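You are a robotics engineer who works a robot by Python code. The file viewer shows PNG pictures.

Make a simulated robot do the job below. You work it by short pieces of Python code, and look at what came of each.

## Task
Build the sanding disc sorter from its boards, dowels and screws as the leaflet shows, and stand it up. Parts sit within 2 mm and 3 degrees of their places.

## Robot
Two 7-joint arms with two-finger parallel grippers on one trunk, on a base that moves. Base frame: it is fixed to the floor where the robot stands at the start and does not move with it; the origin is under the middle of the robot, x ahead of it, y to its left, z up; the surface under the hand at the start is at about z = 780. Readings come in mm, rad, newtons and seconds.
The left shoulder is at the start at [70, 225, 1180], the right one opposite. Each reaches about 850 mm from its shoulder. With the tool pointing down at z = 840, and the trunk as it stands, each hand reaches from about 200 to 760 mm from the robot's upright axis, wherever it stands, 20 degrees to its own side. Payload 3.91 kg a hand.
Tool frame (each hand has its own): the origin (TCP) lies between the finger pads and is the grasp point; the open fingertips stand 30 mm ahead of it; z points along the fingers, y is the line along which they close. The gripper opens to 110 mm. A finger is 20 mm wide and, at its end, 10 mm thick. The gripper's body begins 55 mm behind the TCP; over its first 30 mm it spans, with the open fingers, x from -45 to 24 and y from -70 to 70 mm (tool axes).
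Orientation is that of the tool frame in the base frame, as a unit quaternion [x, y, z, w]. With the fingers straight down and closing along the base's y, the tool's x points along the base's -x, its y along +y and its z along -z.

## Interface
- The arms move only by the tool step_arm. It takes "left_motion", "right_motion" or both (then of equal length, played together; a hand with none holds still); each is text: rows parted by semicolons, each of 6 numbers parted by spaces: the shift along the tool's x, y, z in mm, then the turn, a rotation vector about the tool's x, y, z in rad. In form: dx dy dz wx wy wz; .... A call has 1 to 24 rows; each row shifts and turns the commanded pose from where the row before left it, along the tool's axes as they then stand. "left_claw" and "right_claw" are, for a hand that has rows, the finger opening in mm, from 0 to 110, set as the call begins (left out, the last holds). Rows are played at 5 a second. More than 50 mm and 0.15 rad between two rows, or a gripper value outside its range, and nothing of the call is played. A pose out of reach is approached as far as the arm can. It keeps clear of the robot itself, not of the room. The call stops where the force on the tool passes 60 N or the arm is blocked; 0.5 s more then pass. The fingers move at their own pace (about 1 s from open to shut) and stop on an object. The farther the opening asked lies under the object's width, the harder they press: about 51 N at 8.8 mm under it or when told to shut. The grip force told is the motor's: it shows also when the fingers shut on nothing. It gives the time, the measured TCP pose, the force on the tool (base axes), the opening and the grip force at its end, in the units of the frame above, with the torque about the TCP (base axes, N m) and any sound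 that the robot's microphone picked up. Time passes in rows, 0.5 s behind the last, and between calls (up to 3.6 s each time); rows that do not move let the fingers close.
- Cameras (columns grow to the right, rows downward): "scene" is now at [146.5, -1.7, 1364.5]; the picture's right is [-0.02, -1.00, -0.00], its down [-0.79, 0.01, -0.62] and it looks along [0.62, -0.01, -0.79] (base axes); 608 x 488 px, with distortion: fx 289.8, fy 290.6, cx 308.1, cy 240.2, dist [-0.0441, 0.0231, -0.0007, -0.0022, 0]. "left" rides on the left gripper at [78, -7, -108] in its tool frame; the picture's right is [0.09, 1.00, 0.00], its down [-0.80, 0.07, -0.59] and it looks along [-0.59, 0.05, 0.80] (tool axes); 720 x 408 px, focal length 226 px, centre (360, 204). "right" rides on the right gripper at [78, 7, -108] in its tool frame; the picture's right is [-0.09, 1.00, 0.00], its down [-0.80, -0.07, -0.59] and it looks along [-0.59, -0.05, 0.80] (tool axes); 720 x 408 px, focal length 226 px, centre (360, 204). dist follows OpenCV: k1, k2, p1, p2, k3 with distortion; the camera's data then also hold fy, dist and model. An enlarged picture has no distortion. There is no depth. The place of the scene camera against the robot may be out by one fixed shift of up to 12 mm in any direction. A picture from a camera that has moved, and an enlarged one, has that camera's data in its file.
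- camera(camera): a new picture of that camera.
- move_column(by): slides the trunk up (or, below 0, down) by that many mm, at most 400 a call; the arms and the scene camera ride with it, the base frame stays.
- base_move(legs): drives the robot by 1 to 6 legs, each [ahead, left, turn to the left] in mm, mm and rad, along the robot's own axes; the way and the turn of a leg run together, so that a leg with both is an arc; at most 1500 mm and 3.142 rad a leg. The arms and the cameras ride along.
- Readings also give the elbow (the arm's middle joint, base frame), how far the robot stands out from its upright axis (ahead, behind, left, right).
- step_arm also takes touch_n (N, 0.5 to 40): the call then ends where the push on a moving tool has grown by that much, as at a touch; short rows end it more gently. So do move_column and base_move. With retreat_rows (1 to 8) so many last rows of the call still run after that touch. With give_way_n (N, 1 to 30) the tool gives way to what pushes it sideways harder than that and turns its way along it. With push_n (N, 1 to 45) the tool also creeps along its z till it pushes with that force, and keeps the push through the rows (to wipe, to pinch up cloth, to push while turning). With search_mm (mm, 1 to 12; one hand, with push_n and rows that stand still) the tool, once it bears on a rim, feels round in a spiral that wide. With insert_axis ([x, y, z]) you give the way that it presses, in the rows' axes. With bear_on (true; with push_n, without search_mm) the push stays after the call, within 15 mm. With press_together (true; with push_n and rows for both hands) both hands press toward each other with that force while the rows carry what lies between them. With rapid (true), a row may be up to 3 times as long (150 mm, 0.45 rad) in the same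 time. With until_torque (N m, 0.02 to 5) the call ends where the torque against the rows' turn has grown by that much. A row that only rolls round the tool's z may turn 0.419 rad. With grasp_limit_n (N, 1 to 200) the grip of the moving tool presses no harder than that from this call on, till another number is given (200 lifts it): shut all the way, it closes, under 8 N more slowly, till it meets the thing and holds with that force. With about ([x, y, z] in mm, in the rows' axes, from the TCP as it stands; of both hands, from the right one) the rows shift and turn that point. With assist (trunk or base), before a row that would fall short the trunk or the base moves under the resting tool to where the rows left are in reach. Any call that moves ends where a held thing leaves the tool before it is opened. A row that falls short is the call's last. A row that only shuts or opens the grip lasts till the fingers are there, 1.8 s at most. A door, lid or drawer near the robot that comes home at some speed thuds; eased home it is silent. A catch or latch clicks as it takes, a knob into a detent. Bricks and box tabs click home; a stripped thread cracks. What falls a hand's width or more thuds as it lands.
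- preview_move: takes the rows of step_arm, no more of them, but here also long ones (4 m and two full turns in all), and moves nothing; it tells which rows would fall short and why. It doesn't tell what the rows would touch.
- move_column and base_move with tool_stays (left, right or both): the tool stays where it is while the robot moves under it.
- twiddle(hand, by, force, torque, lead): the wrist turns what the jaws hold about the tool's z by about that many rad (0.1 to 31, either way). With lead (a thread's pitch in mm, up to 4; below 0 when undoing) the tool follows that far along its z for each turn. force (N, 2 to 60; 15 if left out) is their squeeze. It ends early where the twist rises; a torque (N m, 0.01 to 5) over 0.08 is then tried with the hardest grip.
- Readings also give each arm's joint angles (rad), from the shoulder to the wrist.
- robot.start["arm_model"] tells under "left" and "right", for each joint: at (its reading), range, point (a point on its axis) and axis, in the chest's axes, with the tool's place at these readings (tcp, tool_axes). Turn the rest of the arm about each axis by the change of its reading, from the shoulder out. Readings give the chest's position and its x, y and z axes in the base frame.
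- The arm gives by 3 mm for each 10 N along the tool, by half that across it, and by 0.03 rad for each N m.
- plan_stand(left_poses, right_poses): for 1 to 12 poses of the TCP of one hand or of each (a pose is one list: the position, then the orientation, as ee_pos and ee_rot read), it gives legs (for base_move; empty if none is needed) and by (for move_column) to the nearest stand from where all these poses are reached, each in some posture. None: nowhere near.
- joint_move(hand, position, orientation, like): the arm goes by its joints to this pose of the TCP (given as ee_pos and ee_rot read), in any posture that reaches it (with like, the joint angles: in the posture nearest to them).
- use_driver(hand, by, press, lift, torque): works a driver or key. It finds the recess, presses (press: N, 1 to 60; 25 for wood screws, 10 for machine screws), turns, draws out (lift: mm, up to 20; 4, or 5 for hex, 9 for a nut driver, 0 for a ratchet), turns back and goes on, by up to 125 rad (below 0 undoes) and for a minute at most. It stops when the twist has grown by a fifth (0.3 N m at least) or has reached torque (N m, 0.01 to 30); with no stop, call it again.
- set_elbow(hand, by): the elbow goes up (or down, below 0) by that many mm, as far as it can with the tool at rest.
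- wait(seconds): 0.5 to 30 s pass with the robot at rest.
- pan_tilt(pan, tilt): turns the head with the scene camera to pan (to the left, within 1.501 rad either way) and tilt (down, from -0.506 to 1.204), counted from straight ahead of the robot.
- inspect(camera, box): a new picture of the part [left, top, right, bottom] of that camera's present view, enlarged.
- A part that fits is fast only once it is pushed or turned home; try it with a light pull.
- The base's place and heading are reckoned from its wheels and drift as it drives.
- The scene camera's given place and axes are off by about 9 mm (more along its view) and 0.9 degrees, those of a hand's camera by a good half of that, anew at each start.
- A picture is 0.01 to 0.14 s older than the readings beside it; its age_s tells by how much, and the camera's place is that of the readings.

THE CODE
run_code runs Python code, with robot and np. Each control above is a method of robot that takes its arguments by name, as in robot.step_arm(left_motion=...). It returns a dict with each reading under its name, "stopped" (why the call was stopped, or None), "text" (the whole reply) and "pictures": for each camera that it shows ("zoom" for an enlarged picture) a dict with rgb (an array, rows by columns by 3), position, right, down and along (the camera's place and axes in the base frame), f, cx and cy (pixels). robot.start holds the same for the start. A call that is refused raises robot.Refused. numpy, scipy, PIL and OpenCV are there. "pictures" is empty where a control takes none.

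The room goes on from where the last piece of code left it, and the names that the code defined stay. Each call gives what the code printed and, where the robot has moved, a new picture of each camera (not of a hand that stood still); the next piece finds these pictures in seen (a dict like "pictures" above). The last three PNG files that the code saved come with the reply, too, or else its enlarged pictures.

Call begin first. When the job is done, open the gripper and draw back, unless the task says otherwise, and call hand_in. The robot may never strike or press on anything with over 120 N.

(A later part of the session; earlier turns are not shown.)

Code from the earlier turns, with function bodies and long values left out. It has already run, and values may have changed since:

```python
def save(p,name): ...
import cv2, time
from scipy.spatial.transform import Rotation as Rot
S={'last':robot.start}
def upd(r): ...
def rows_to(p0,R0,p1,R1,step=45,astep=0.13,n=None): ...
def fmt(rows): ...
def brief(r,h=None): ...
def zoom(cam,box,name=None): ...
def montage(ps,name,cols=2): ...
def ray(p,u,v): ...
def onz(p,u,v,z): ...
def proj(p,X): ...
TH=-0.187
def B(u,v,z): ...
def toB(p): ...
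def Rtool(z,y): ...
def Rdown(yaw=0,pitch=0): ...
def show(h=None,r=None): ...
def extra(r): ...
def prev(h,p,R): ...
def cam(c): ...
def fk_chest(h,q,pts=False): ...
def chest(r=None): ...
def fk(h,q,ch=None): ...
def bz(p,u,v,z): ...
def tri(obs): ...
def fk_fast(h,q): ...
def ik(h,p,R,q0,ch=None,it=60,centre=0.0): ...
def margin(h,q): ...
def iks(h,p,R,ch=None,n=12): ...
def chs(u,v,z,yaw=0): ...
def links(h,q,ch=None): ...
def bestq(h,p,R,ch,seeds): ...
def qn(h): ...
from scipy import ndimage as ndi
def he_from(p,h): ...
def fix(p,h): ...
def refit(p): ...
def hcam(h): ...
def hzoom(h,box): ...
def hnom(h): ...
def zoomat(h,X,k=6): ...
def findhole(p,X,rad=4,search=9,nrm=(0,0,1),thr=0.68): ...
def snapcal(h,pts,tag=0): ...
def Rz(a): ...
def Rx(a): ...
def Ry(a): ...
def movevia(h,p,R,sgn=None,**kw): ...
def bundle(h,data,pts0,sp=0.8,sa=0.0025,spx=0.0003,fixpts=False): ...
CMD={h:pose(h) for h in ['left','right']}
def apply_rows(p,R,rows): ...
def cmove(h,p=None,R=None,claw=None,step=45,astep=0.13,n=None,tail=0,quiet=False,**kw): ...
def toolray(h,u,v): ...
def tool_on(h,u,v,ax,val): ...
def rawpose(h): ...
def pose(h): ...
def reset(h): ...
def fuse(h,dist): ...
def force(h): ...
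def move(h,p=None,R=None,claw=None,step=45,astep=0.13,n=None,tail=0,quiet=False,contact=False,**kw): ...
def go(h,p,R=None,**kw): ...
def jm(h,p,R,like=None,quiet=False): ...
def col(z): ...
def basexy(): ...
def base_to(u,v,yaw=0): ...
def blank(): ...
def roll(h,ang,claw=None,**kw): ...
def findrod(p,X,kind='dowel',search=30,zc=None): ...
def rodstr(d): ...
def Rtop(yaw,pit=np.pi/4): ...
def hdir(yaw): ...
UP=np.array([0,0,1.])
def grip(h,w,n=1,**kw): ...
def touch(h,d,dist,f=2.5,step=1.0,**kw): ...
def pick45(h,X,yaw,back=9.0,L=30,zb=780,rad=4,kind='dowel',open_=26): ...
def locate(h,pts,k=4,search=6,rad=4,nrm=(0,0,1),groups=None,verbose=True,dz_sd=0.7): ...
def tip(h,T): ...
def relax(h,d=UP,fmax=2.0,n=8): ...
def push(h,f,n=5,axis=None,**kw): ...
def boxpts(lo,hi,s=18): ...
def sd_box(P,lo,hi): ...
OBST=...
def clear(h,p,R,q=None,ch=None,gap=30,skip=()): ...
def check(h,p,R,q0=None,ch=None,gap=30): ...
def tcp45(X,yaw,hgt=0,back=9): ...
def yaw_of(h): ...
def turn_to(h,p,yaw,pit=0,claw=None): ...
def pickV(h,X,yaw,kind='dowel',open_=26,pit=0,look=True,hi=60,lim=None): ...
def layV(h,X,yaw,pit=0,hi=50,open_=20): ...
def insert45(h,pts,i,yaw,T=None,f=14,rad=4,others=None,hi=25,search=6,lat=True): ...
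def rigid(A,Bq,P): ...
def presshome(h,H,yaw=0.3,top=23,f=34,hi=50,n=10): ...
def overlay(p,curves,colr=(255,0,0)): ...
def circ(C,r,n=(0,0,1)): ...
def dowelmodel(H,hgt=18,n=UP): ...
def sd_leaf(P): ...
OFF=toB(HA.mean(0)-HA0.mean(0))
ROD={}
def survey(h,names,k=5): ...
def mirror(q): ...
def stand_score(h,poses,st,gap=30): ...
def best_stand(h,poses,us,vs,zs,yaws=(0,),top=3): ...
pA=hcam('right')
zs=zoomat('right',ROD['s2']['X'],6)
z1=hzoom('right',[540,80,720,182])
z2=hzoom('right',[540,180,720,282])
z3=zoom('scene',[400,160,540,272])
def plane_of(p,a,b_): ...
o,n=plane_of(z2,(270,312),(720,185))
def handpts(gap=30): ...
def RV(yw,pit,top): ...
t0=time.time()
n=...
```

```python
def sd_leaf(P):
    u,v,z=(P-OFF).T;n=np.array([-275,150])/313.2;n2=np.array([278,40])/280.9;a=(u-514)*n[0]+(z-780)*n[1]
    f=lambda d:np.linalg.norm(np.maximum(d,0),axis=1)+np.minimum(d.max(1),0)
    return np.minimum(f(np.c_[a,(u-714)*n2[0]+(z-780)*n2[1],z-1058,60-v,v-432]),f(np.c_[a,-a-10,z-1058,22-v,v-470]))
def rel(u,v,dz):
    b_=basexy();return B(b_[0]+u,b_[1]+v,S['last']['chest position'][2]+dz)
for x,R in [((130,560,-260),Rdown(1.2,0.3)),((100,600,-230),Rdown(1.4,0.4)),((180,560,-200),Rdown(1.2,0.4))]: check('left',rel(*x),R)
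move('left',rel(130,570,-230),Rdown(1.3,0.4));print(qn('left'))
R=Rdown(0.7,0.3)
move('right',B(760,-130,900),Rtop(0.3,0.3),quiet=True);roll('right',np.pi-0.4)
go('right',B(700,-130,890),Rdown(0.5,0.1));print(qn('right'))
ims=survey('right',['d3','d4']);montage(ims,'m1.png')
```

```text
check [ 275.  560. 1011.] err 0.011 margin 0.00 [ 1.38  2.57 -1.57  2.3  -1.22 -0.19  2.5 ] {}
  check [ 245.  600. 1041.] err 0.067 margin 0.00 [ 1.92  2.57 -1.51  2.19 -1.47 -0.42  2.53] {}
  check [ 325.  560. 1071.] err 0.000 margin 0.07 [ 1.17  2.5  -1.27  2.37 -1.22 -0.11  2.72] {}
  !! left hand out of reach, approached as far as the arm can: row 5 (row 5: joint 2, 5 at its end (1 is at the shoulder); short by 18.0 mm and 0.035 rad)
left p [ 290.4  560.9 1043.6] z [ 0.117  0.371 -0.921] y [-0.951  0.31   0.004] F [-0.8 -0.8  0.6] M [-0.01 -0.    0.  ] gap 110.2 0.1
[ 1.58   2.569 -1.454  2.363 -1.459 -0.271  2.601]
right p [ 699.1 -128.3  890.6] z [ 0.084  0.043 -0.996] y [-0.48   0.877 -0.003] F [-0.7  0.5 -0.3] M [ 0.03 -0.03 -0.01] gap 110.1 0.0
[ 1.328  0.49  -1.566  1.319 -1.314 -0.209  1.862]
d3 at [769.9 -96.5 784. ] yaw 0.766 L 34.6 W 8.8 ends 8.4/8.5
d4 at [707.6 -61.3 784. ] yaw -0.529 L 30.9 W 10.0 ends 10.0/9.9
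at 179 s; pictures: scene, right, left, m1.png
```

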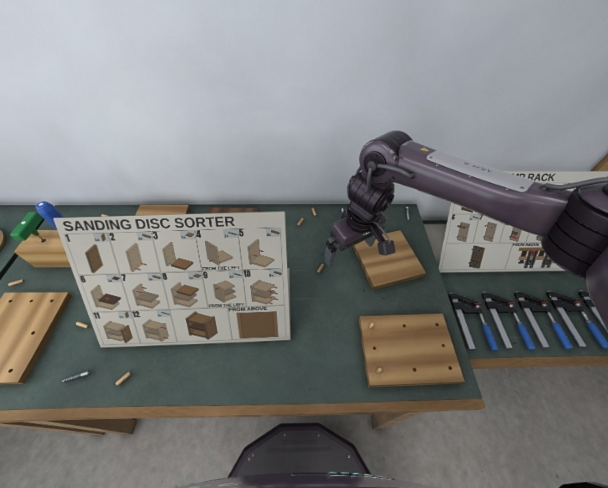

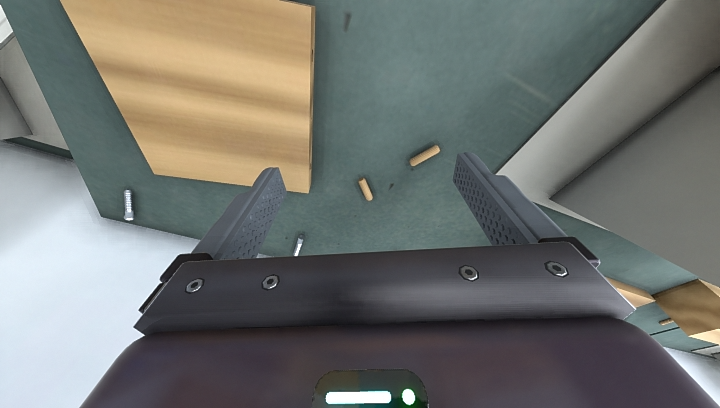

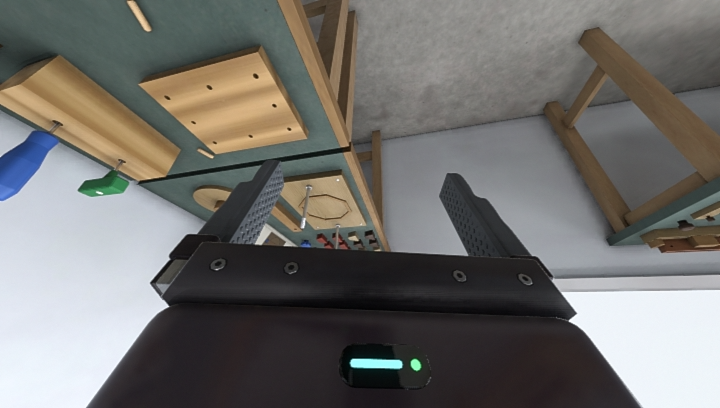

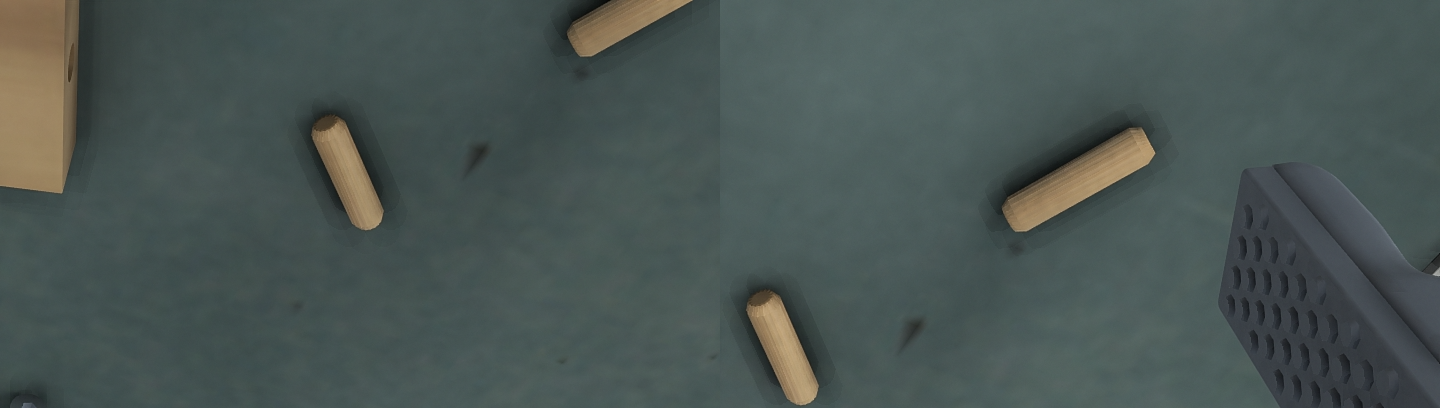

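```python
from scipy.spatial.transform import Slerp
if '_move' not in globals(): _move=move
SKIP=set()
def pathclear(h,p0,R0,p1,R1,gap,rv=None):
    rv=Rot.from_matrix(R0.T@R1).as_rotvec() if rv is None else rv
    n=int(max(1,np.linalg.norm(p1-p0)/30,np.linalg.norm(rv)/0.25));q=qn(h);worst={}
    for t in np.linspace(0,1,n+1)[1:]:
        p=p0+(p1-p0)*t;R=R0@Rot.from_rotvec(rv*t).as_matrix();q,e=ik(h,p,R,q,it=15)
        for k,v in clear(h,p,R,q,gap=gap,skip=SKIP).items(): worst[k]=min(v,worst.get(k,99))
    return worst
def guard(h,p,R,claw,rv=None):
    gap=max(S['last'][h+'_finger_gap'],claw or 0) if claw is None or claw>S['last'][h+'_finger_gap'] else claw
    w=pathclear(h,*CMD[h],p,R,gap,rv)
    if w and min(w.values())<4: raise Exception('path too close: %s to %s'%(w,toB(p).round()))
    if w and min(w.values())<15: print('  (close:',w,')')
def move(h,p=None,R=None,claw=None,**kw):
    p0,R0=CMD[h];p=p0 if p is None else np.array(p,float);R=R0 if R is None else R
    if np.linalg.norm(p-p0)>8 or np.linalg.norm(R-R0)>0.05: guard(h,p,R,claw)
    return _move(h,p,R,claw,**kw)
if '_roll' not in globals(): _roll=roll
def roll(h,ang,claw=None,**kw):
    guard(h,CMD[h][0],None,claw,rv=np.array([0,0,ang]));return _roll(h,ang,claw,**kw)
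def must(r):
    if r['stopped'] or 'out of reach' in r['text']: raise Exception('move did not finish')
    return r
def PV(X,R,pit): 
    z=R[:,2];hz=np.r_[z[:2],0];s=np.linalg.norm(hz)
    P=np.r_[X[:2],780]-z*30+UP*10*s
    return P+(hz/s*min(7,20*s) if s>0.02 else 0)
def pickV(h,X,yaw,kind='dowel',open_=26,pit=0,look=True,hi=60):
    R=Rdown(yaw,pit);must(turn_to(h,PV(X,R,pit)+UP*hi,yaw,pit,claw=max(open_,44 if look else 0)))
    p=None
    if look:
        p=zoomat(h,X,5);d=findrod(p,X,kind,search=15);print('  look',rodstr(d))
        if d is None: save(p,'z1.png');raise Exception('rod not seen')
        yaw+=(d['yaw']-yaw+np.pi/2)%np.pi-np.pi/2;X=d['X']
    R=Rdown(yaw,pit);P=PV(X,R,pit)
    must(go(h,P+UP*25,R,claw=open_,quiet=True));must(move(h,P+UP*5,R,quiet=True))
    r=touch(h,-UP,9,f=2.0,step=0.6);z=pose(h)[0][2]-P[2]
    if z>2.5: raise Exception('touched early %.1f'%z)
    grip(h,0,2)
    move(h,pose(h)[0]+UP*hi,step=15,quiet=True)
    print('  touch %.1f'%z,bool(r['stopped']),'gap',S['last'][h+'_finger_gap'])
    if S['last'][h+'_finger_gap']<3: raise Exception('nothing held')
    return yaw,p
def layV(h,X,yaw,pit=0,hi=50,open_=20):
    R=Rdown(yaw,pit);P=PV(X,R,pit)
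    must(turn_to(h,P+UP*hi,yaw,pit));must(move(h,P+UP*5,R,quiet=True))
    r=touch(h,-UP,9,f=2.0,step=0.6);print('  laid, touch %.1f'%(pose(h)[0][2]-P[2]),bool(r['stopped']),'gap',S['last'][h+'_finger_gap'])
    grip(h,open_,3);move(h,pose(h)[0]+UP*hi,step=15,quiet=True)
def laid(h,n,X,k=5):
    p=zoomat(h,X,k);d=findrod(p,X,'dowel' if n[0]=='d' else 'screw',search=20);print('  ',n,'now',rodstr(d))
    if d: ROD[n]=d
    return p
SLOT=[(462,70),(405,70),(462,115),(405,115),(462,160),(405,160),(462,205),(405,205),(462,250),(405,250)]
yaw,p=pickV('right',ROD['d3']['X'],ROD['d3']['yaw'],pit=0.3)
must(move('right',B(480,-80,880),Rdown(0.6,0.3),quiet=True))
X=B(*SLOT[0],784);layV('right',X,0.6,0.3);p2=laid('right','d3',X)
montage([p,p2],'m1.png')
```

```text
look at [768.9 -96.7 784. ] yaw 0.770 L 33.5 W 8.4 ends 8.1/8.3
  touch 0.6 True gap 5.8
  laid, touch 2.1 True gap 5.8
   d3 now at [461.7  70.4 784. ] yaw 0.597 L 33.9 W 8.4 ends 8.0/8.2
at 198 s; pictures: scene, right, m1.png
```

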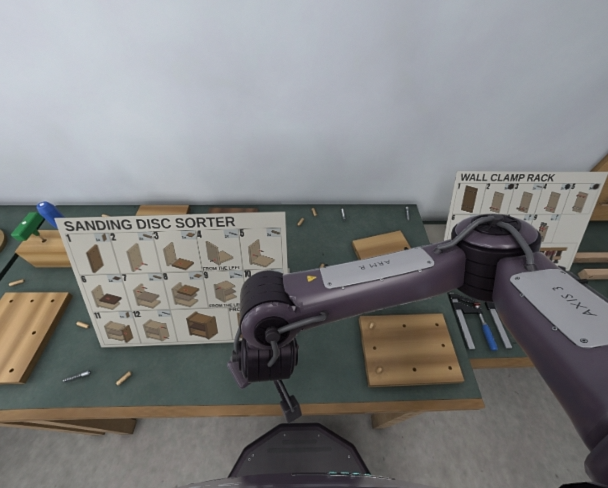

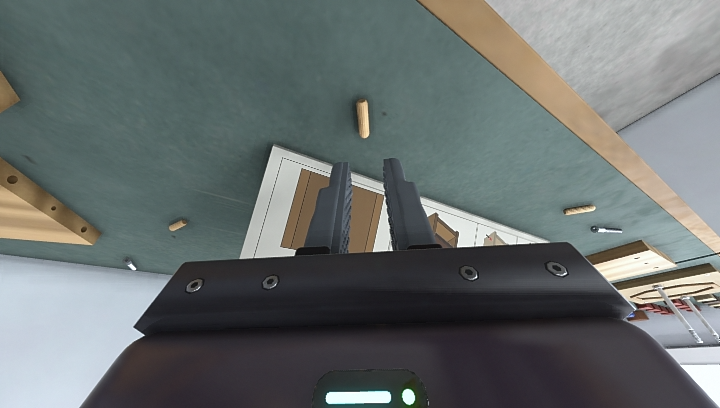

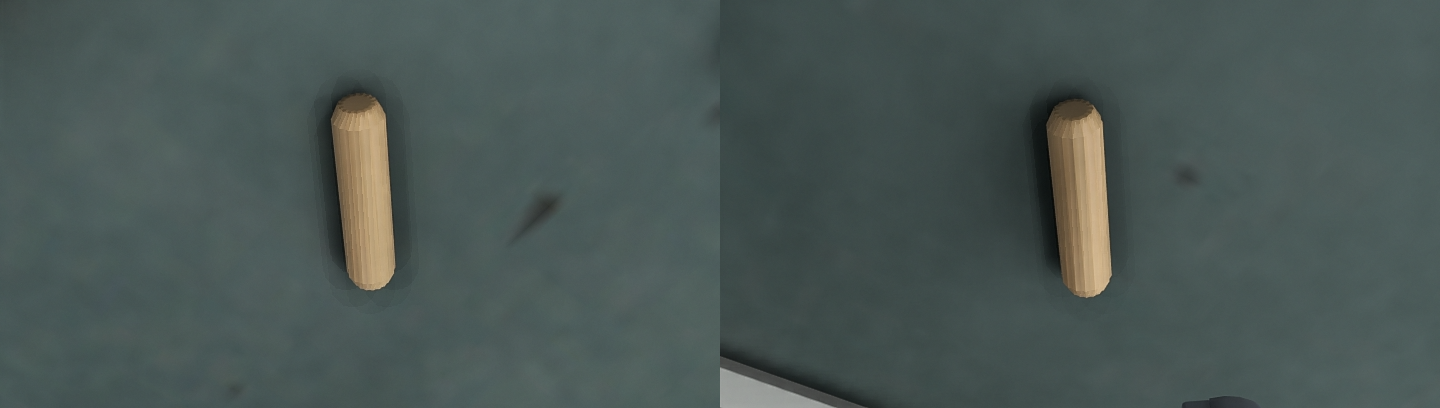

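```python
if '_base_to' not in globals(): _base_to=base_to
def base_to(u,v,yaw=0,z=None):
    b0=basexy();d=B(u-b0[0],v-b0[1],0);c0,Rc=chest();dz=0 if z is None else z-c0[2]
    if abs(dz)<8: dz=0
    order=[UP*dz,d] if dz>0 else [d,UP*dz]
    for h in ('left','right'):
        p,R=pose(h);o=np.zeros(3)
        for dd in order:
            for t in np.linspace(0,1,int(np.linalg.norm(dd)/30)+2):
                w=clear(h,p+o+dd*t,R,qn(h),(c0+o+dd*t,Rc),gap=S['last'][h+'_finger_gap'],skip=SKIP)
                if w and min(w.values())<8: raise Exception('base path too close %s %s'%(h,w))
            o=o+dd
    if dz>0: col(z)
    if np.linalg.norm(d)>3 or abs(yaw-b0[2])>0.01: _base_to(u,v,yaw)
    if dz<0: col(z)
def fetch(n,stand,pit,top,X,ylay=0.6,vlay=60,via=(640,-100,900),look=True):
    h='right';kind='dowel' if n[0]=='d' else 'screw';d=ROD[n];o=np.pi*top;sg=-1 if top else 1
    must(move(h,B(500,-110,900),quiet=True));must(turn_to(h,B(500,-110,900),0.2+o,sg*pit))
    base_to(stand[0],stand[1],z=stand[2])
    must(move(h,B(770,-100,900),quiet=True)) if toB(d['X'])[0]>800 else None
    yaw,p=pickV(h,d['X'],d['yaw']+o,kind,pit=sg*pit,look=look)
    if toB(d['X'])[0]>800: must(move(h,B(770,-100,900),Rdown(0.1+o,sg*pit),quiet=True))
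    must(move(h,B(640,-110-max(0,vlay-basexy()[1]),900),Rdown(0.3+o,sg*pit),quiet=True))
    base_to(120,vlay,z=1260)
    must(move(h,B(440,-70,890),Rdown(0.6+o,sg*pit),quiet=True))
    X=B(*X,784);layV(h,X,ylay+o,sg*pit);p2=laid(h,n,X)
    return [p,p2]
ims=fetch('d4',(220,0,1230),0.1,1,SLOT[1],vlay=0)
ims+=fetch('d1',(250,0,1220),0.5,0,SLOT[2],vlay=0)
montage(ims,'m1.png')
```

```text
base [223.76   -1.934  -0.004]
  look at [707.4 -62.2 784. ] yaw -0.527 L 32.0 W 8.4 ends 8.4/8.3
  touch -0.0 True gap 6.0
base [123.193  -1.32   -0.009]
  laid, touch 0.1 True gap 6.0
   d4 now None
base [244.957  -0.468  -0.001]
  look at [912.5 -52.5 784. ] yaw 0.265 L 34.7 W 8.3 ends 8.1/8.3
  touch 0.5 True gap 6.0
base [123.849   3.282   0.   ]
  laid, touch 0.2 True gap 6.0
   d1 now at [463.1 115.9 784. ] yaw 0.599 L 35.1 W 8.3 ends 7.8/8.1
at 261 s; pictures: scene, right, left, m1.png
```

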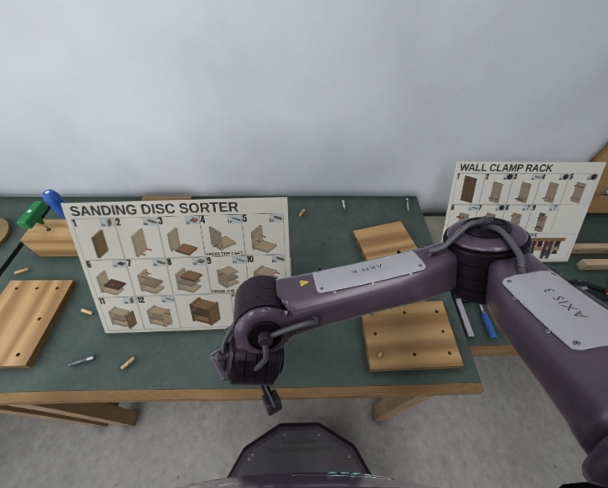

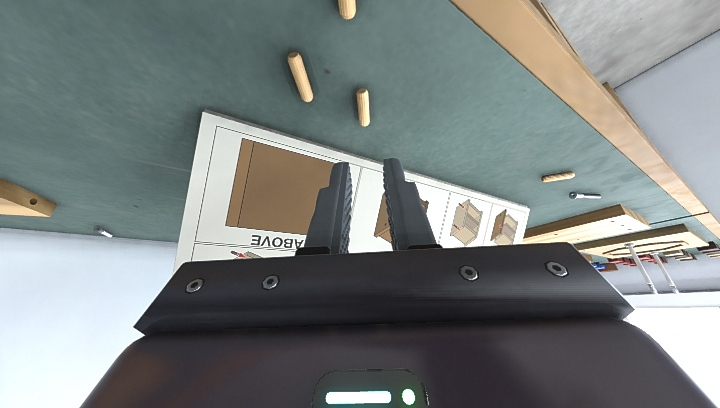

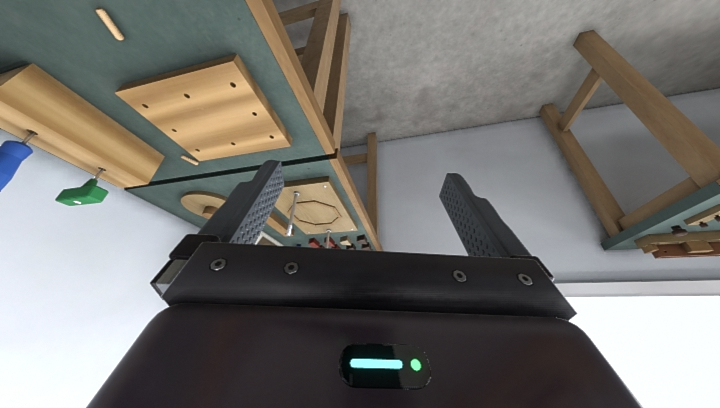

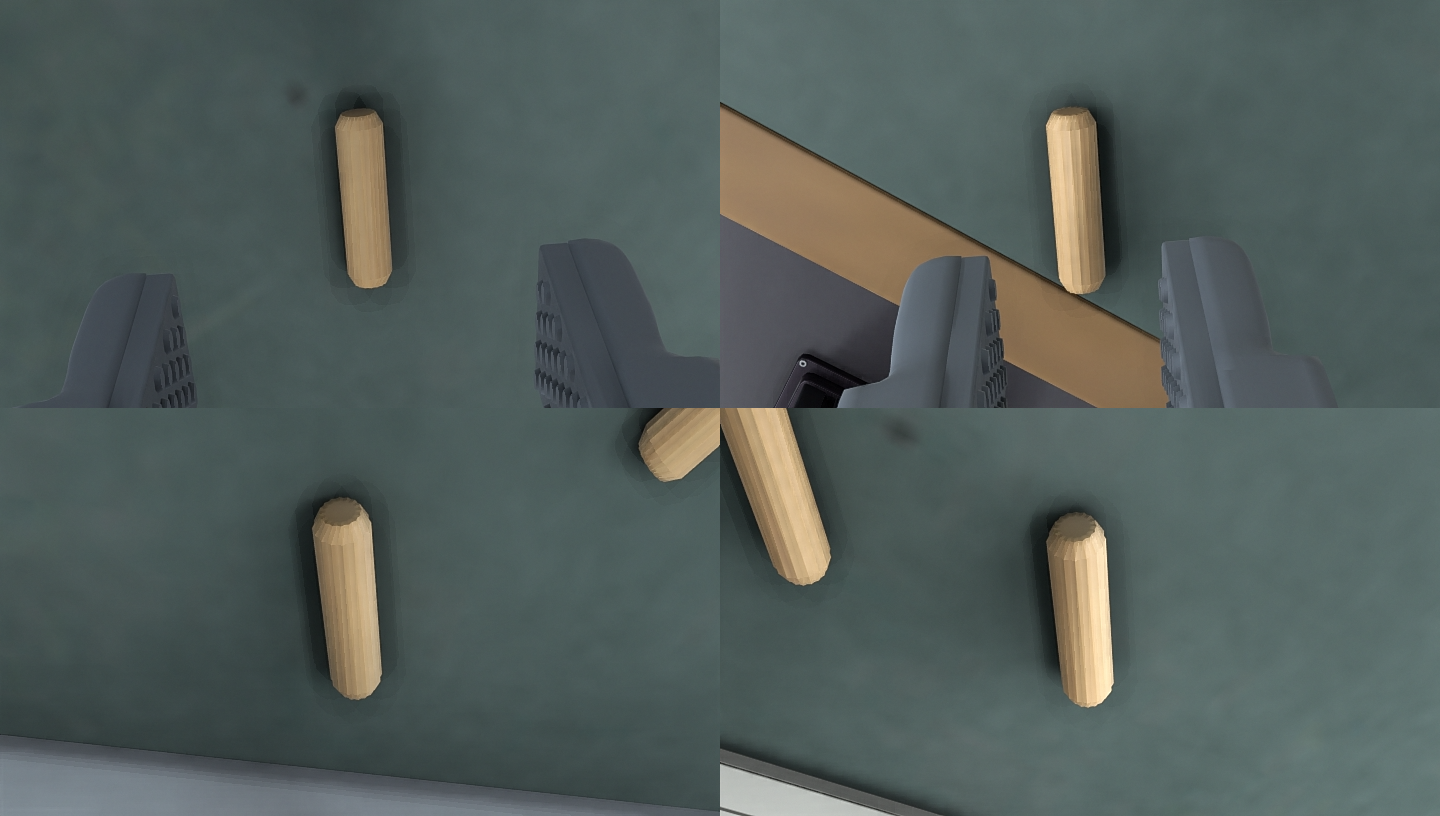

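```python
SLOT=[(462,70),(405,70),(462,115),(415,122),(462,160),(415,167),(462,205),(415,212),(462,250),(415,257)]
ROD['d4']=dict(X=B(405,70,784),yaw=0.6)
ims=fetch('d2',(250,0,1220),0.35,1,SLOT[3],vlay=0)
def findscrew(p,X,search=25):
    im=cv2.GaussianBlur(p['rgb'].astype('float32'),(0,0),1.0)+6
    uv=proj(p,X)[0];s=p['f']/((X-p['position'])@p['along'])
    yy,xx=np.mgrid[:im.shape[0],:im.shape[1]];roi=np.hypot(xx-uv[0],yy-uv[1])<s*(28+search)
    L=np.log(im);f=L[...,0]+L[...,2]-2*L[...,1];g=L[...,1]
    f0=np.median(f[roi]);g0=np.median(g[roi])
    m=((f-f0>0.17)&(g-g0>-0.45)&(L[...,0]-L[...,2]<0.1)|((g-g0>0.4)&(L[...,0]-L[...,2]<0.1)))&roi
    m=ndi.binary_opening(ndi.binary_closing(m,iterations=max(2,int(s*0.9))),iterations=2)
    lab,n=ndi.label(m);best=None
    for i in range(1,n+1):
        mm=ndi.binary_fill_holes(lab==i)
        if mm.sum()<s*s*80: continue
        r_,c_=np.nonzero(mm)
        d=np.array(p['along'])+np.outer((c_+.5-p['cx'])/p['f'],p['right'])+np.outer((r_+.5-p['cy'])/p['f'],p['down'])
        Q=(p['position']+d*((784.2-p['position'][2])/d[:,2])[:,None])[:,:2]
        cen=Q.mean(0);w,V=np.linalg.eigh(np.cov(Q.T));a=V[:,1]
        for _ in range(2):
            nn=np.array([-a[1],a[0]]);s_=(Q-cen)@a;t_=(Q-cen)@nn;b_=np.arange(s_.min()+5,s_.max()-7,3.0);mid=[]
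            for x in b_:
                k=(s_>=x)&(s_<x+3)
                if k.sum()>3: mid.append((x+1.5,(t_[k].max()+t_[k].min())/2,np.ptp(t_[k])))
            if len(mid)<5: break
            mid=np.array(mid);k1,k0=np.polyfit(mid[:,0],mid[:,1],1);cen=cen+nn*k0;a=a+nn*k1;a/=np.linalg.norm(a)
        if len(mid)<5: continue
        nn=np.array([-a[1],a[0]]);s_=(Q-cen)@a;t_=(Q-cen)@nn;Ln=np.ptp(s_);cen=cen+a*(s_.max()+s_.min())/2;s_=(Q-cen)@a
        wa,wb=np.ptp(t_[s_>Ln/2-4]),np.ptp(t_[s_<-Ln/2+4])
        if wa>wb: a=-a;wa,wb=wb,wa
        dd=np.linalg.norm(cen-X[:2])
        if 44<Ln<64 and np.median(mid[:,2])<11 and dd<search and (best is None or dd<best['dd']):
            best=dict(X=np.r_[cen,784.2],yaw=(np.arctan2(a[1],a[0])-TH+np.pi)%(2*np.pi)-np.pi,L=Ln,W=np.median(mid[:,2]),dd=dd,wends=(wa,wb),mask=mm)
    return best
if '_findrod' not in globals(): _findrod=findrod
def findrod(p,X,kind='dowel',search=30,zc=None): return findscrew(p,X,min(search,25)) if kind=='screw' else _findrod(p,X,kind,search,zc)
def rodover(p,d):
    if d is None: return p['rgb']
    a=hdir(d['yaw']);return overlay(p,[[d['X']-a*25,d['X']+a*25],circ(d['X']-a*25,5,a)])
for p,n in [(zs,'s2'),(z1,'s1')]:
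    d=findscrew(p,ROD[n]['X']);print(rodstr(d));ims.append(rodover(p,d))
montage(ims,'m1.png')
```

```text
base [244.355  -3.737  -0.008]
  look at [872.5 -11.7 784. ] yaw -0.525 L 31.0 W 8.4 ends 8.4/8.3
  (close: {'leaf': 14, 'wall': 20} )
  touch 0.5 True gap 6.1
base [120.075   0.635  -0.006]
  laid, touch 1.9 True gap 6.1
   d2 now at [414.  120.1 784. ] yaw 0.593 L 31.2 W 8.5 ends 8.4/8.3
at [ 902.6 -140.9  784.2] yaw 0.046 L 50.0 W 4.4 ends 4.8/4.8
at [ 903.8 -343.9  784.2] yaw 2.961 L 52.5 W 5.6 ends 4.3/8.8
at 296 s; pictures: scene, right, left, m1.png
```

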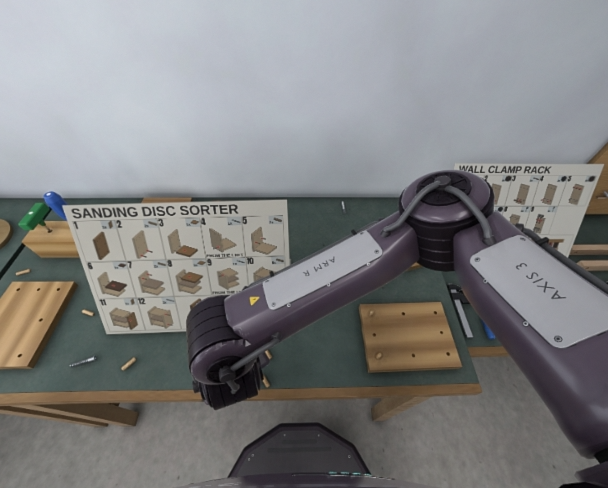

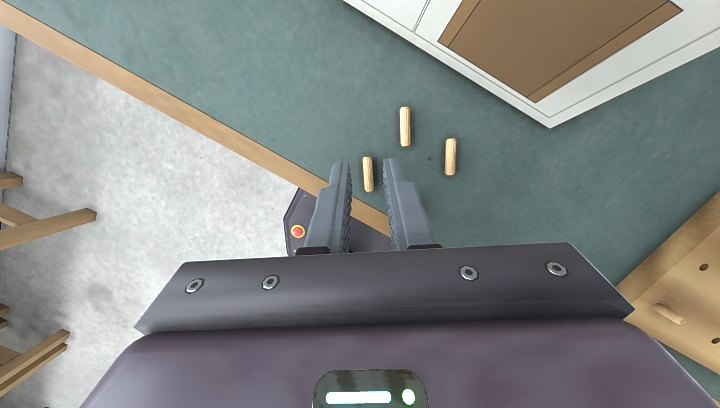

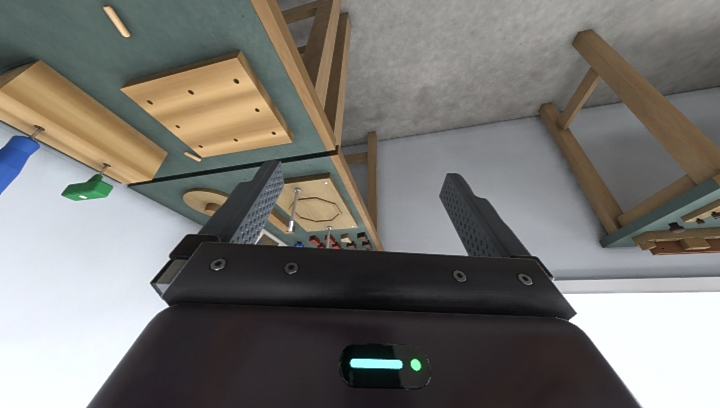

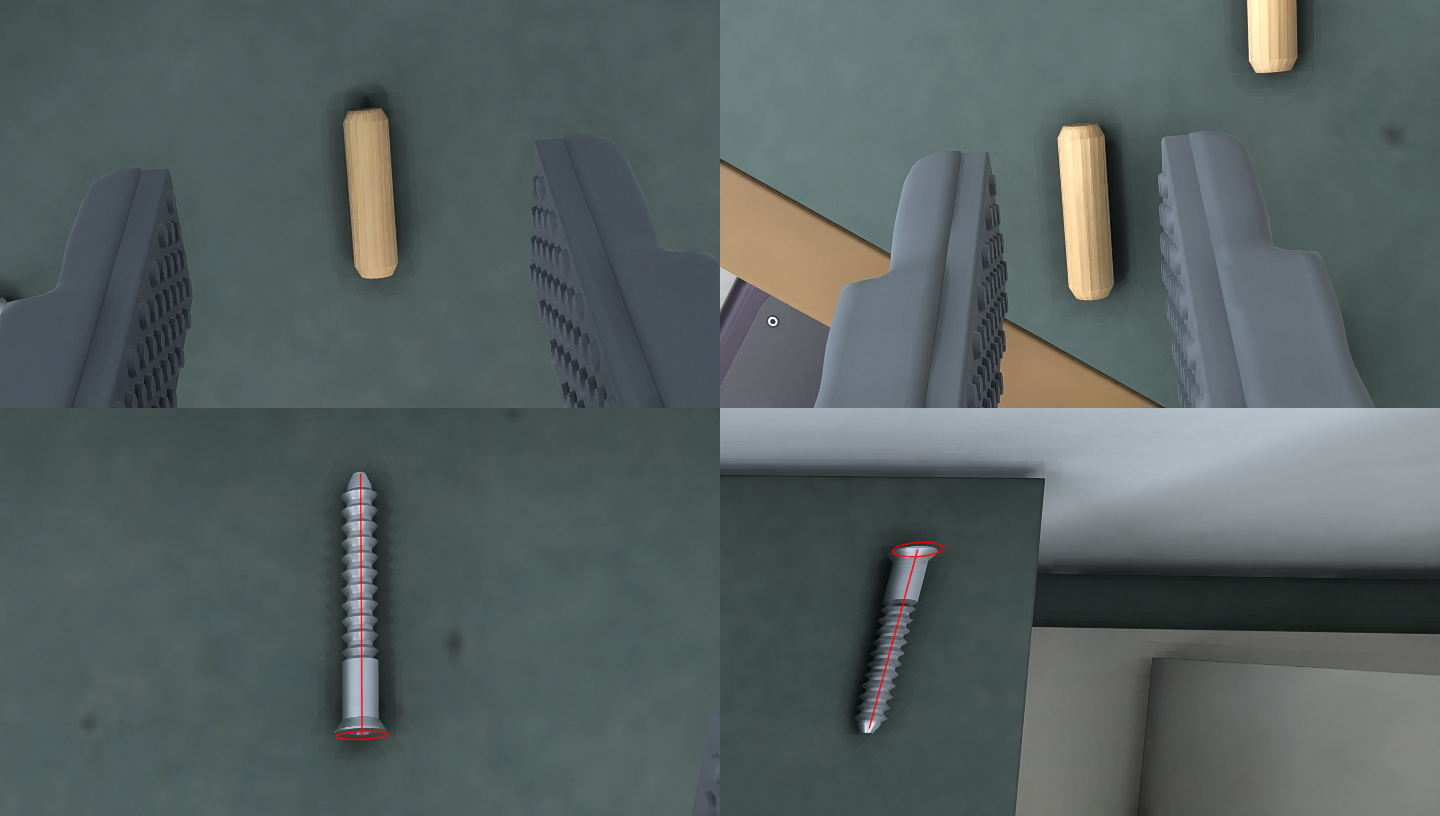

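```python
def base_stay(h,u,v,z=None):
    "base move with hand h staying put; the other hand rides along"
    b0=basexy();d=B(u-b0[0],v-b0[1],0);c0,Rc=chest();dz=0 if z is None else z-c0[2]
    o='left' if h=='right' else 'right';p,R=pose(o)
    for t in np.linspace(0,1,int(np.linalg.norm(d)/30)+2):
        w=clear(o,p+d*t+UP*min(dz,0),R,qn(o),(c0+d*t+UP*min(dz,0),Rc),gap=S['last'][o+'_finger_gap'],skip=SKIP)
        if w and min(w.values())<8: raise Exception('base path too close %s %s'%(o,w))
    q,e=ik(h,*pose(h),qn(h),(c0+d+UP*dz,Rc))
    if e>0.004: raise Exception('hand cannot stay %s'%q)
    if np.linalg.norm(d)>3:
        dd=Rz(-b0[2])@np.array([u-b0[0],v-b0[1],0])
        r=upd(robot.base_move(legs=[[float(dd[0]),float(dd[1]),float(-b0[2])]],tool_stays=h));extra(r)
    if abs(dz)>8: r=upd(robot.move_column(by=float(dz),tool_stays=h));extra(r)
    reset('left');reset('right');print('base',basexy(),'hand',toB(pose(h)[0]).round())
def fetch(n,stand,pit,top,X,ylay=0.6,vlay=60,look=True,via=None):
    h='right';kind='dowel' if n[0]=='d' else 'screw';d=ROD[n];o=np.pi*top;sg=-1 if top else 1
    must(move(h,B(480,-110,900),quiet=True));must(turn_to(h,B(620,-120,910),0.2+o,sg*pit))
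    base_stay(h,*stand)
    must(move(h,B(*(via or (790,-100,900))),quiet=True))
    yaw,p=pickV(h,d['X'],d['yaw']+o,kind,pit=sg*pit,look=look)
    must(move(h,B(*(via or (790,-100,900))),Rdown(0.1+o,sg*pit),quiet=True))
    must(move(h,B(600,-120,910),Rdown(0.3+o,sg*pit),quiet=True))
    base_stay(h,120,vlay,1260)
    must(move(h,B(440,-70,890),Rdown(0.6+o,sg*pit),quiet=True))
    X=B(*X,784);layV(h,X,ylay+o,sg*pit,open_=22);p2=laid(h,n,X)
    return [rodover(p,findrod(p,d['X'],kind)),p2]
SSLOT=[(445,305),(445,350),(445,395),(445,440)]
ims=fetch('s2',(250,0,1220),0.5,0,SSLOT[0],vlay=220)
montage(ims,'m1.png')
```

```text
base [249.581   0.916   0.007] hand [ 618. -121.  910.]
  look at [ 903.1 -144.9  784.2] yaw -3.096 L 46.0 W 5.4 ends 5.4/5.5
  touch 0.4 True gap 5.1
base [124.054 217.352  -0.005] hand [ 600. -126.  909.]
  laid, touch 1.7 True gap 5.1
   s2 now at [444.1 305.2 784.2] yaw 0.590 L 45.7 W 5.2 ends 5.2/5.3
at 336 s; pictures: scene, right, left, m1.png
```

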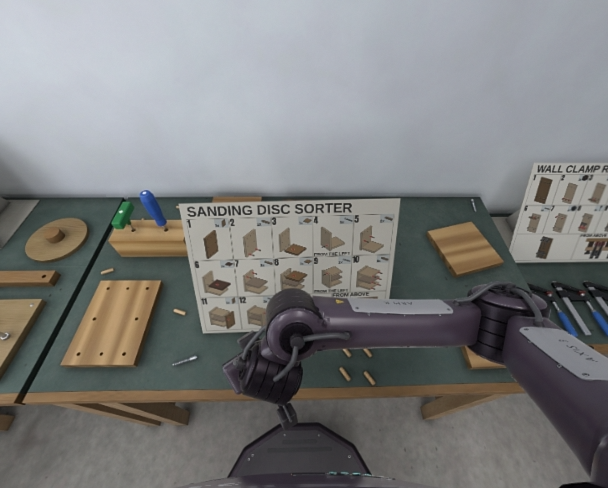

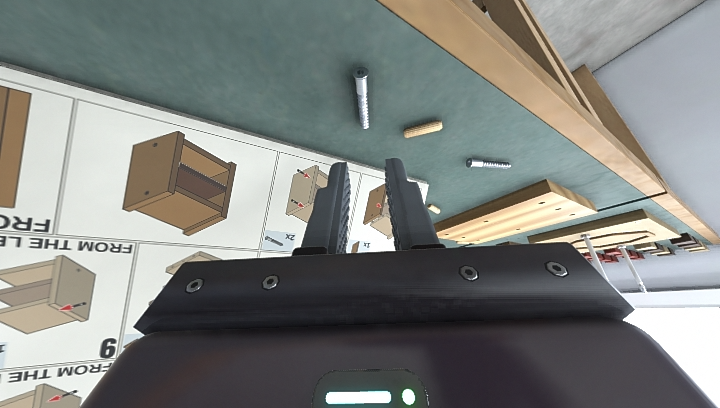

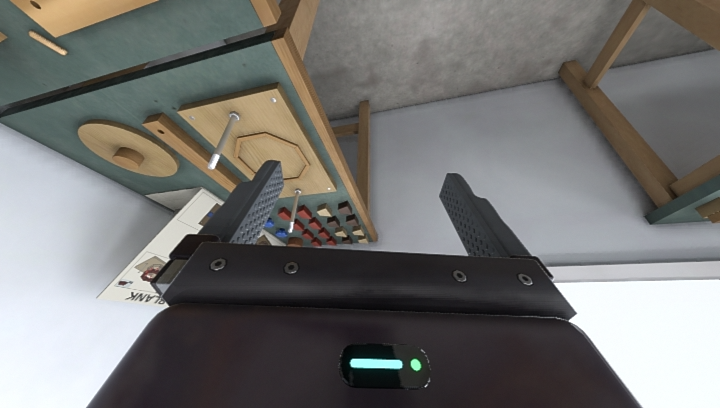

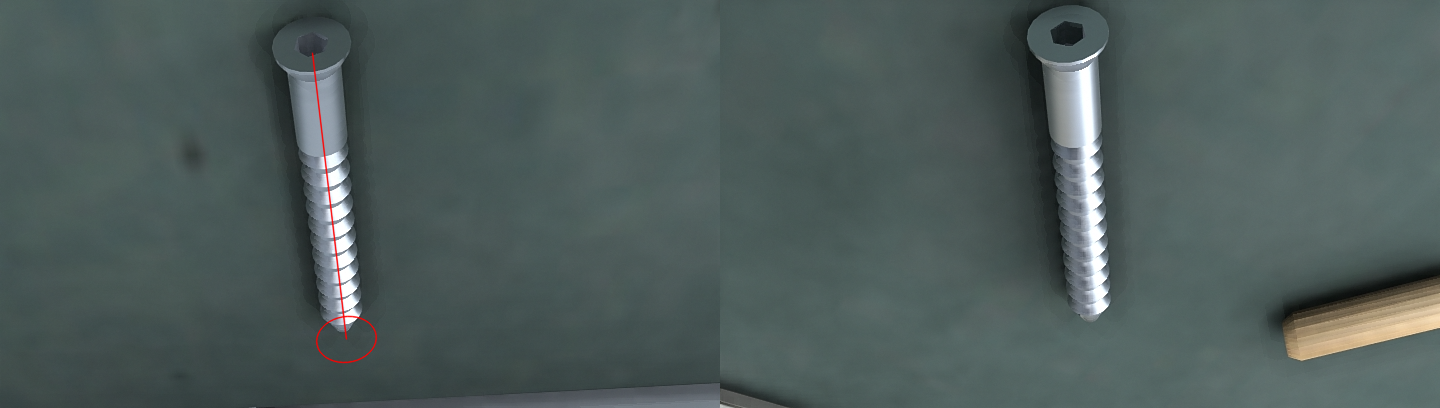

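```python
ROD['s2']['yaw']=0.59
ROD['s3']['X']=B(872.7,67,784);ROD['s3']['yaw']=-0.458
ims=fetch('s3',(290,220,1220),0.2,0,(445,260),vlay=200,via=(830,-90,900))
montage(ims,'m1.png')
```

```text
base [290.977 217.284  -0.001] hand [ 619. -120.  910.]
  look at [874.1  64.6 784.2] yaw -0.415 L 47.3 W 5.2 ends 5.0/5.3
  (close: {'leaf': 14, 'wall': 29} )
  touch 0.2 True gap 5.0
base [121.566 202.531  -0.004] hand [ 598. -121.  907.]
  laid, touch 1.0 True gap 5.4
   s3 now at [445.5 259.  784.2] yaw 0.607 L 47.6 W 4.8 ends 4.9/5.0
at 378 s; pictures: scene, right, left, m1.png
```

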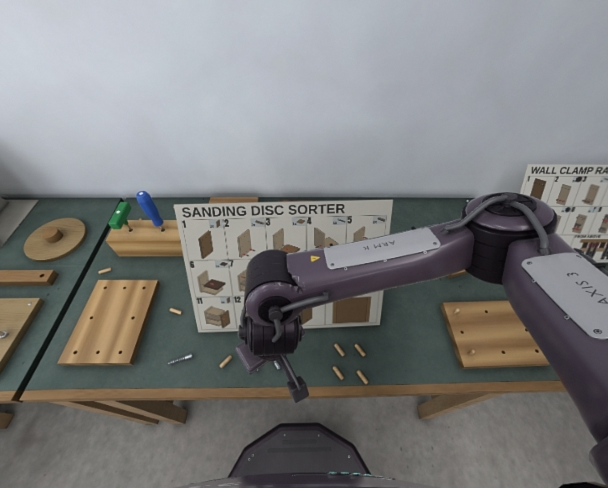

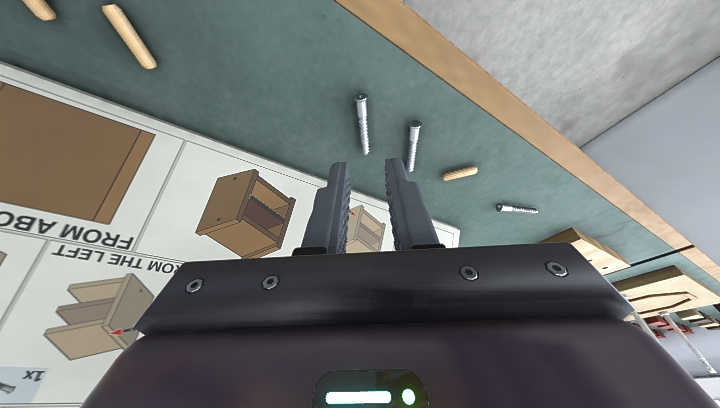

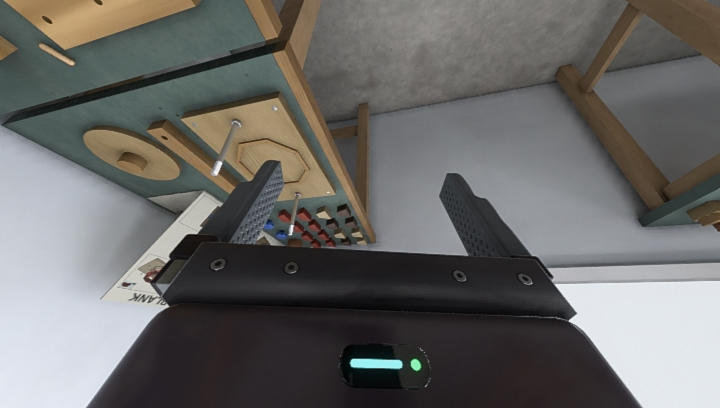

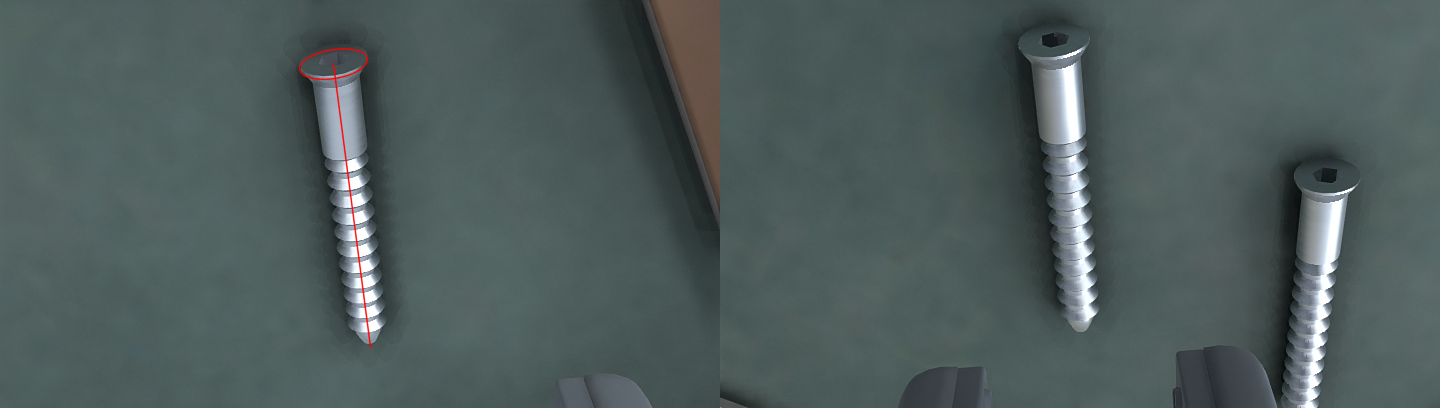

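```python
ROD['s1']['X']=B(904,-347,784);ROD['s1']['yaw']=-0.18
ims=fetch('s1',(250,0,1220),0.5,0,(480,-50),vlay=120,via=(800,-250,900))
yaw,p=pickV('right',ROD['s1']['X'],0.6+np.pi,'screw')
must(move('right',B(440,-50,890),quiet=True))
must(turn_to('right',B(430,-20,890),0.6))
X=B(445,215,784);layV('right',X,0.6,open_=22);p2=laid('right','s1',X)
montage(ims+[p,p2],'m1.png')
```

```text
base [244.424   2.892   0.002] hand [ 618. -123.  908.]
  (close: {'leaf2': 10, 'wall': 29} )
  look at [ 901.9 -351.6  784.2] yaw 2.992 L 55.9 W 5.1 ends 4.0/7.9
  (close: {'wall': 33, 'leaf2': 6} )
  (close: {'wall': 33, 'bench2': 51, 'leaf2': 6} )
  (close: {'wall': 35, 'leaf2': 5} )
  touch -0.3 True gap 5.1
base [125.352 112.058  -0.003] hand [ 600. -124.  910.]
  laid, touch -0.1 True gap 5.1
   s1 now at [480.8 -49.8 784.2] yaw -2.541 L 56.2 W 4.7 ends 3.9/7.8
  look at [478.3 -52.4 784.2] yaw -2.551 L 48.1 W 4.6 ends 4.4/6.0
  touch 0.3 True gap 5.2
  laid, touch 0.1 True gap 5.2
   s1 now at [444.5 215.8 784.2] yaw 0.586 L 48.3 W 4.7 ends 4.7/5.4
at 443 s; pictures: scene, right, left, m1.png
```

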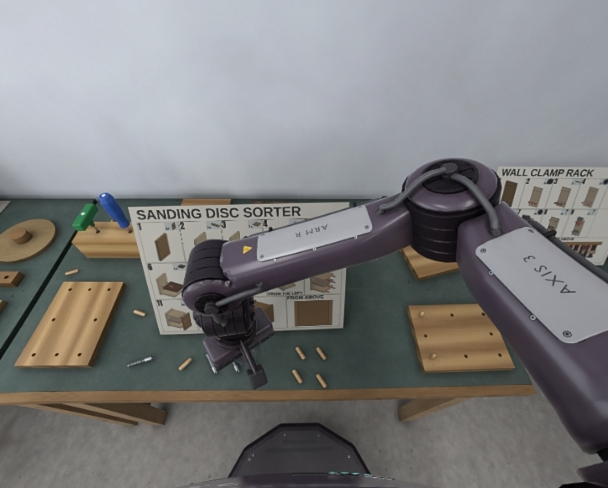

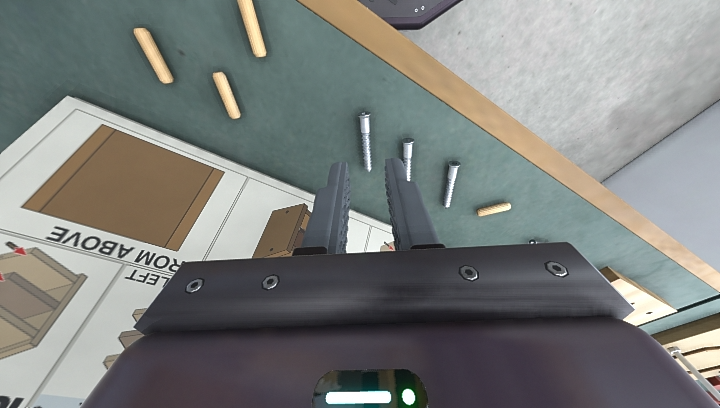

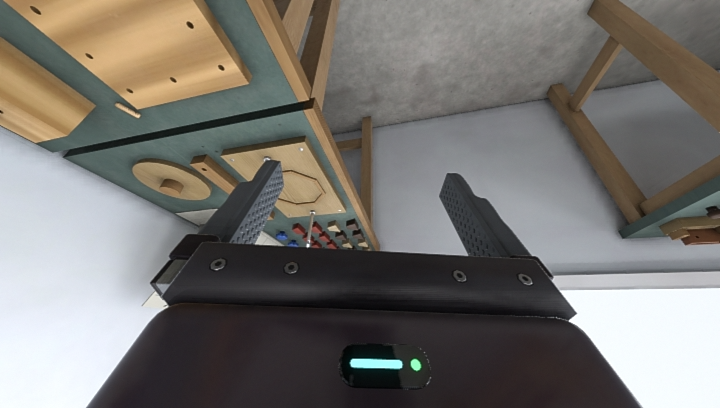

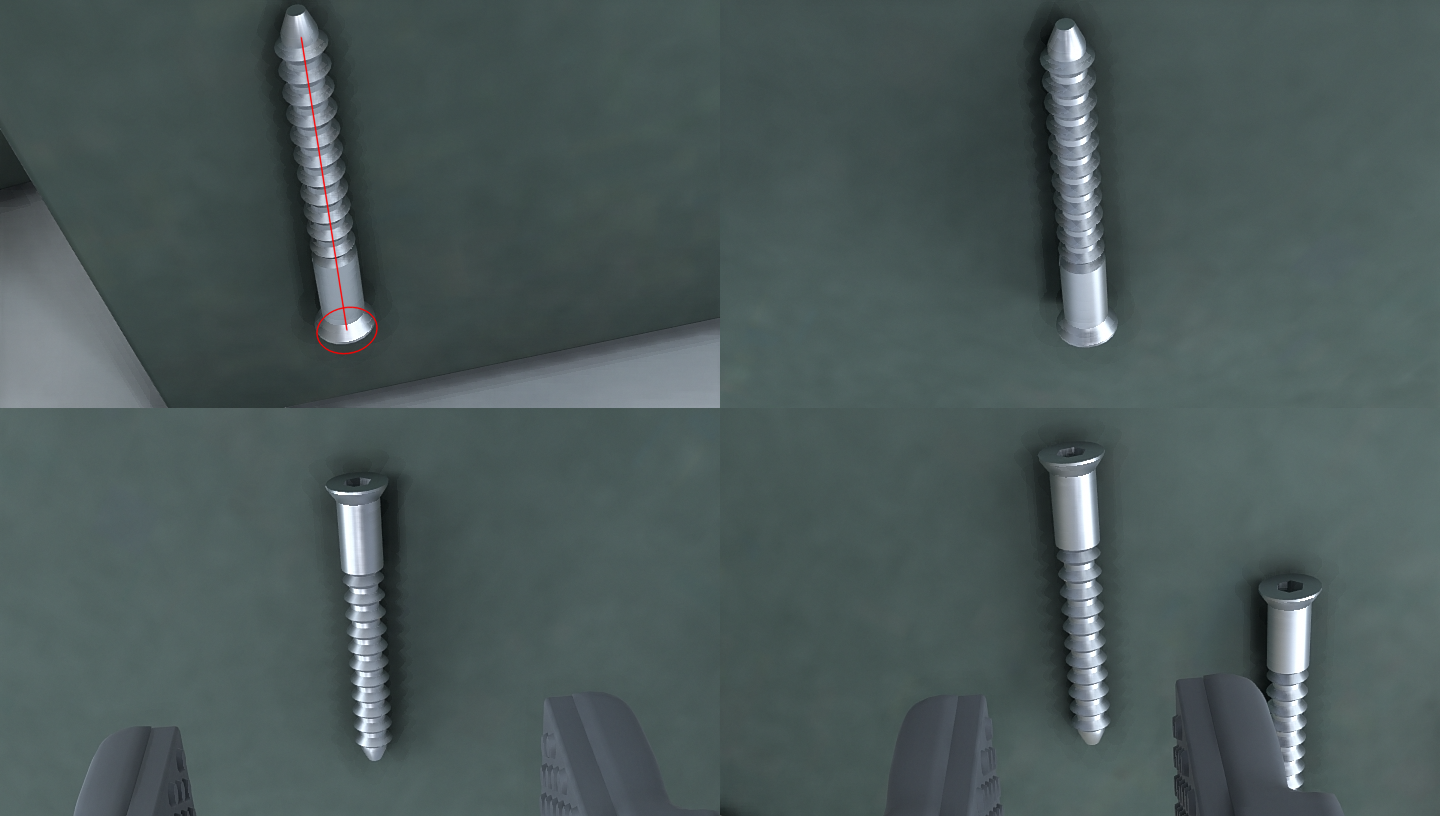

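```python
must(move('right',B(420,-60,960),Rdown(0.2,0.3),quiet=True))
def park(h):
    sg=1 if h=='left' else -1
    must(move(h,rel(290,sg*330,-240),Rdown(sg*0.3,0.3),quiet=True));must(move(h,rel(200,sg*530,-250),Rdown(sg*1.0,0.35),quiet=True));print(h,'parked',qn(h))
park('right')
r=upd(robot.pan_tilt(pan=1.2,tilt=0.7));pl=cam('scene');save(pl,'z1.png')
r=upd(robot.pan_tilt(pan=0,tilt=0.9))
```

```text
!! right hand out of reach, approached as far as the arm can: row 7 (row 7: joint 4, 5 at its end (1 is at the shoulder); short by 26.0 mm and 0.035 rad)
Traceback (most recent call last):
  File "code48", line 2, in <module>
    must(move('right',B(420,-60,960),Rdown(0.2,0.3),quiet=True))
    ~~~~^^^^^^^^^^^^^^^^^^^^^^^^^^^^^^^^^^^^^^^^^^^^^^^^^^^^^^^^
  File "code42", line 25, in must
    if r['stopped'] or 'out of reach' in r['text']: raise Exception('move did not finish')
                                                    ^^^^^^^^^^^^^^^^^^^^^^^^^^^^^^^^^^^^^^
Exception: move did not finish
at 445 s; pictures: scene, right
```

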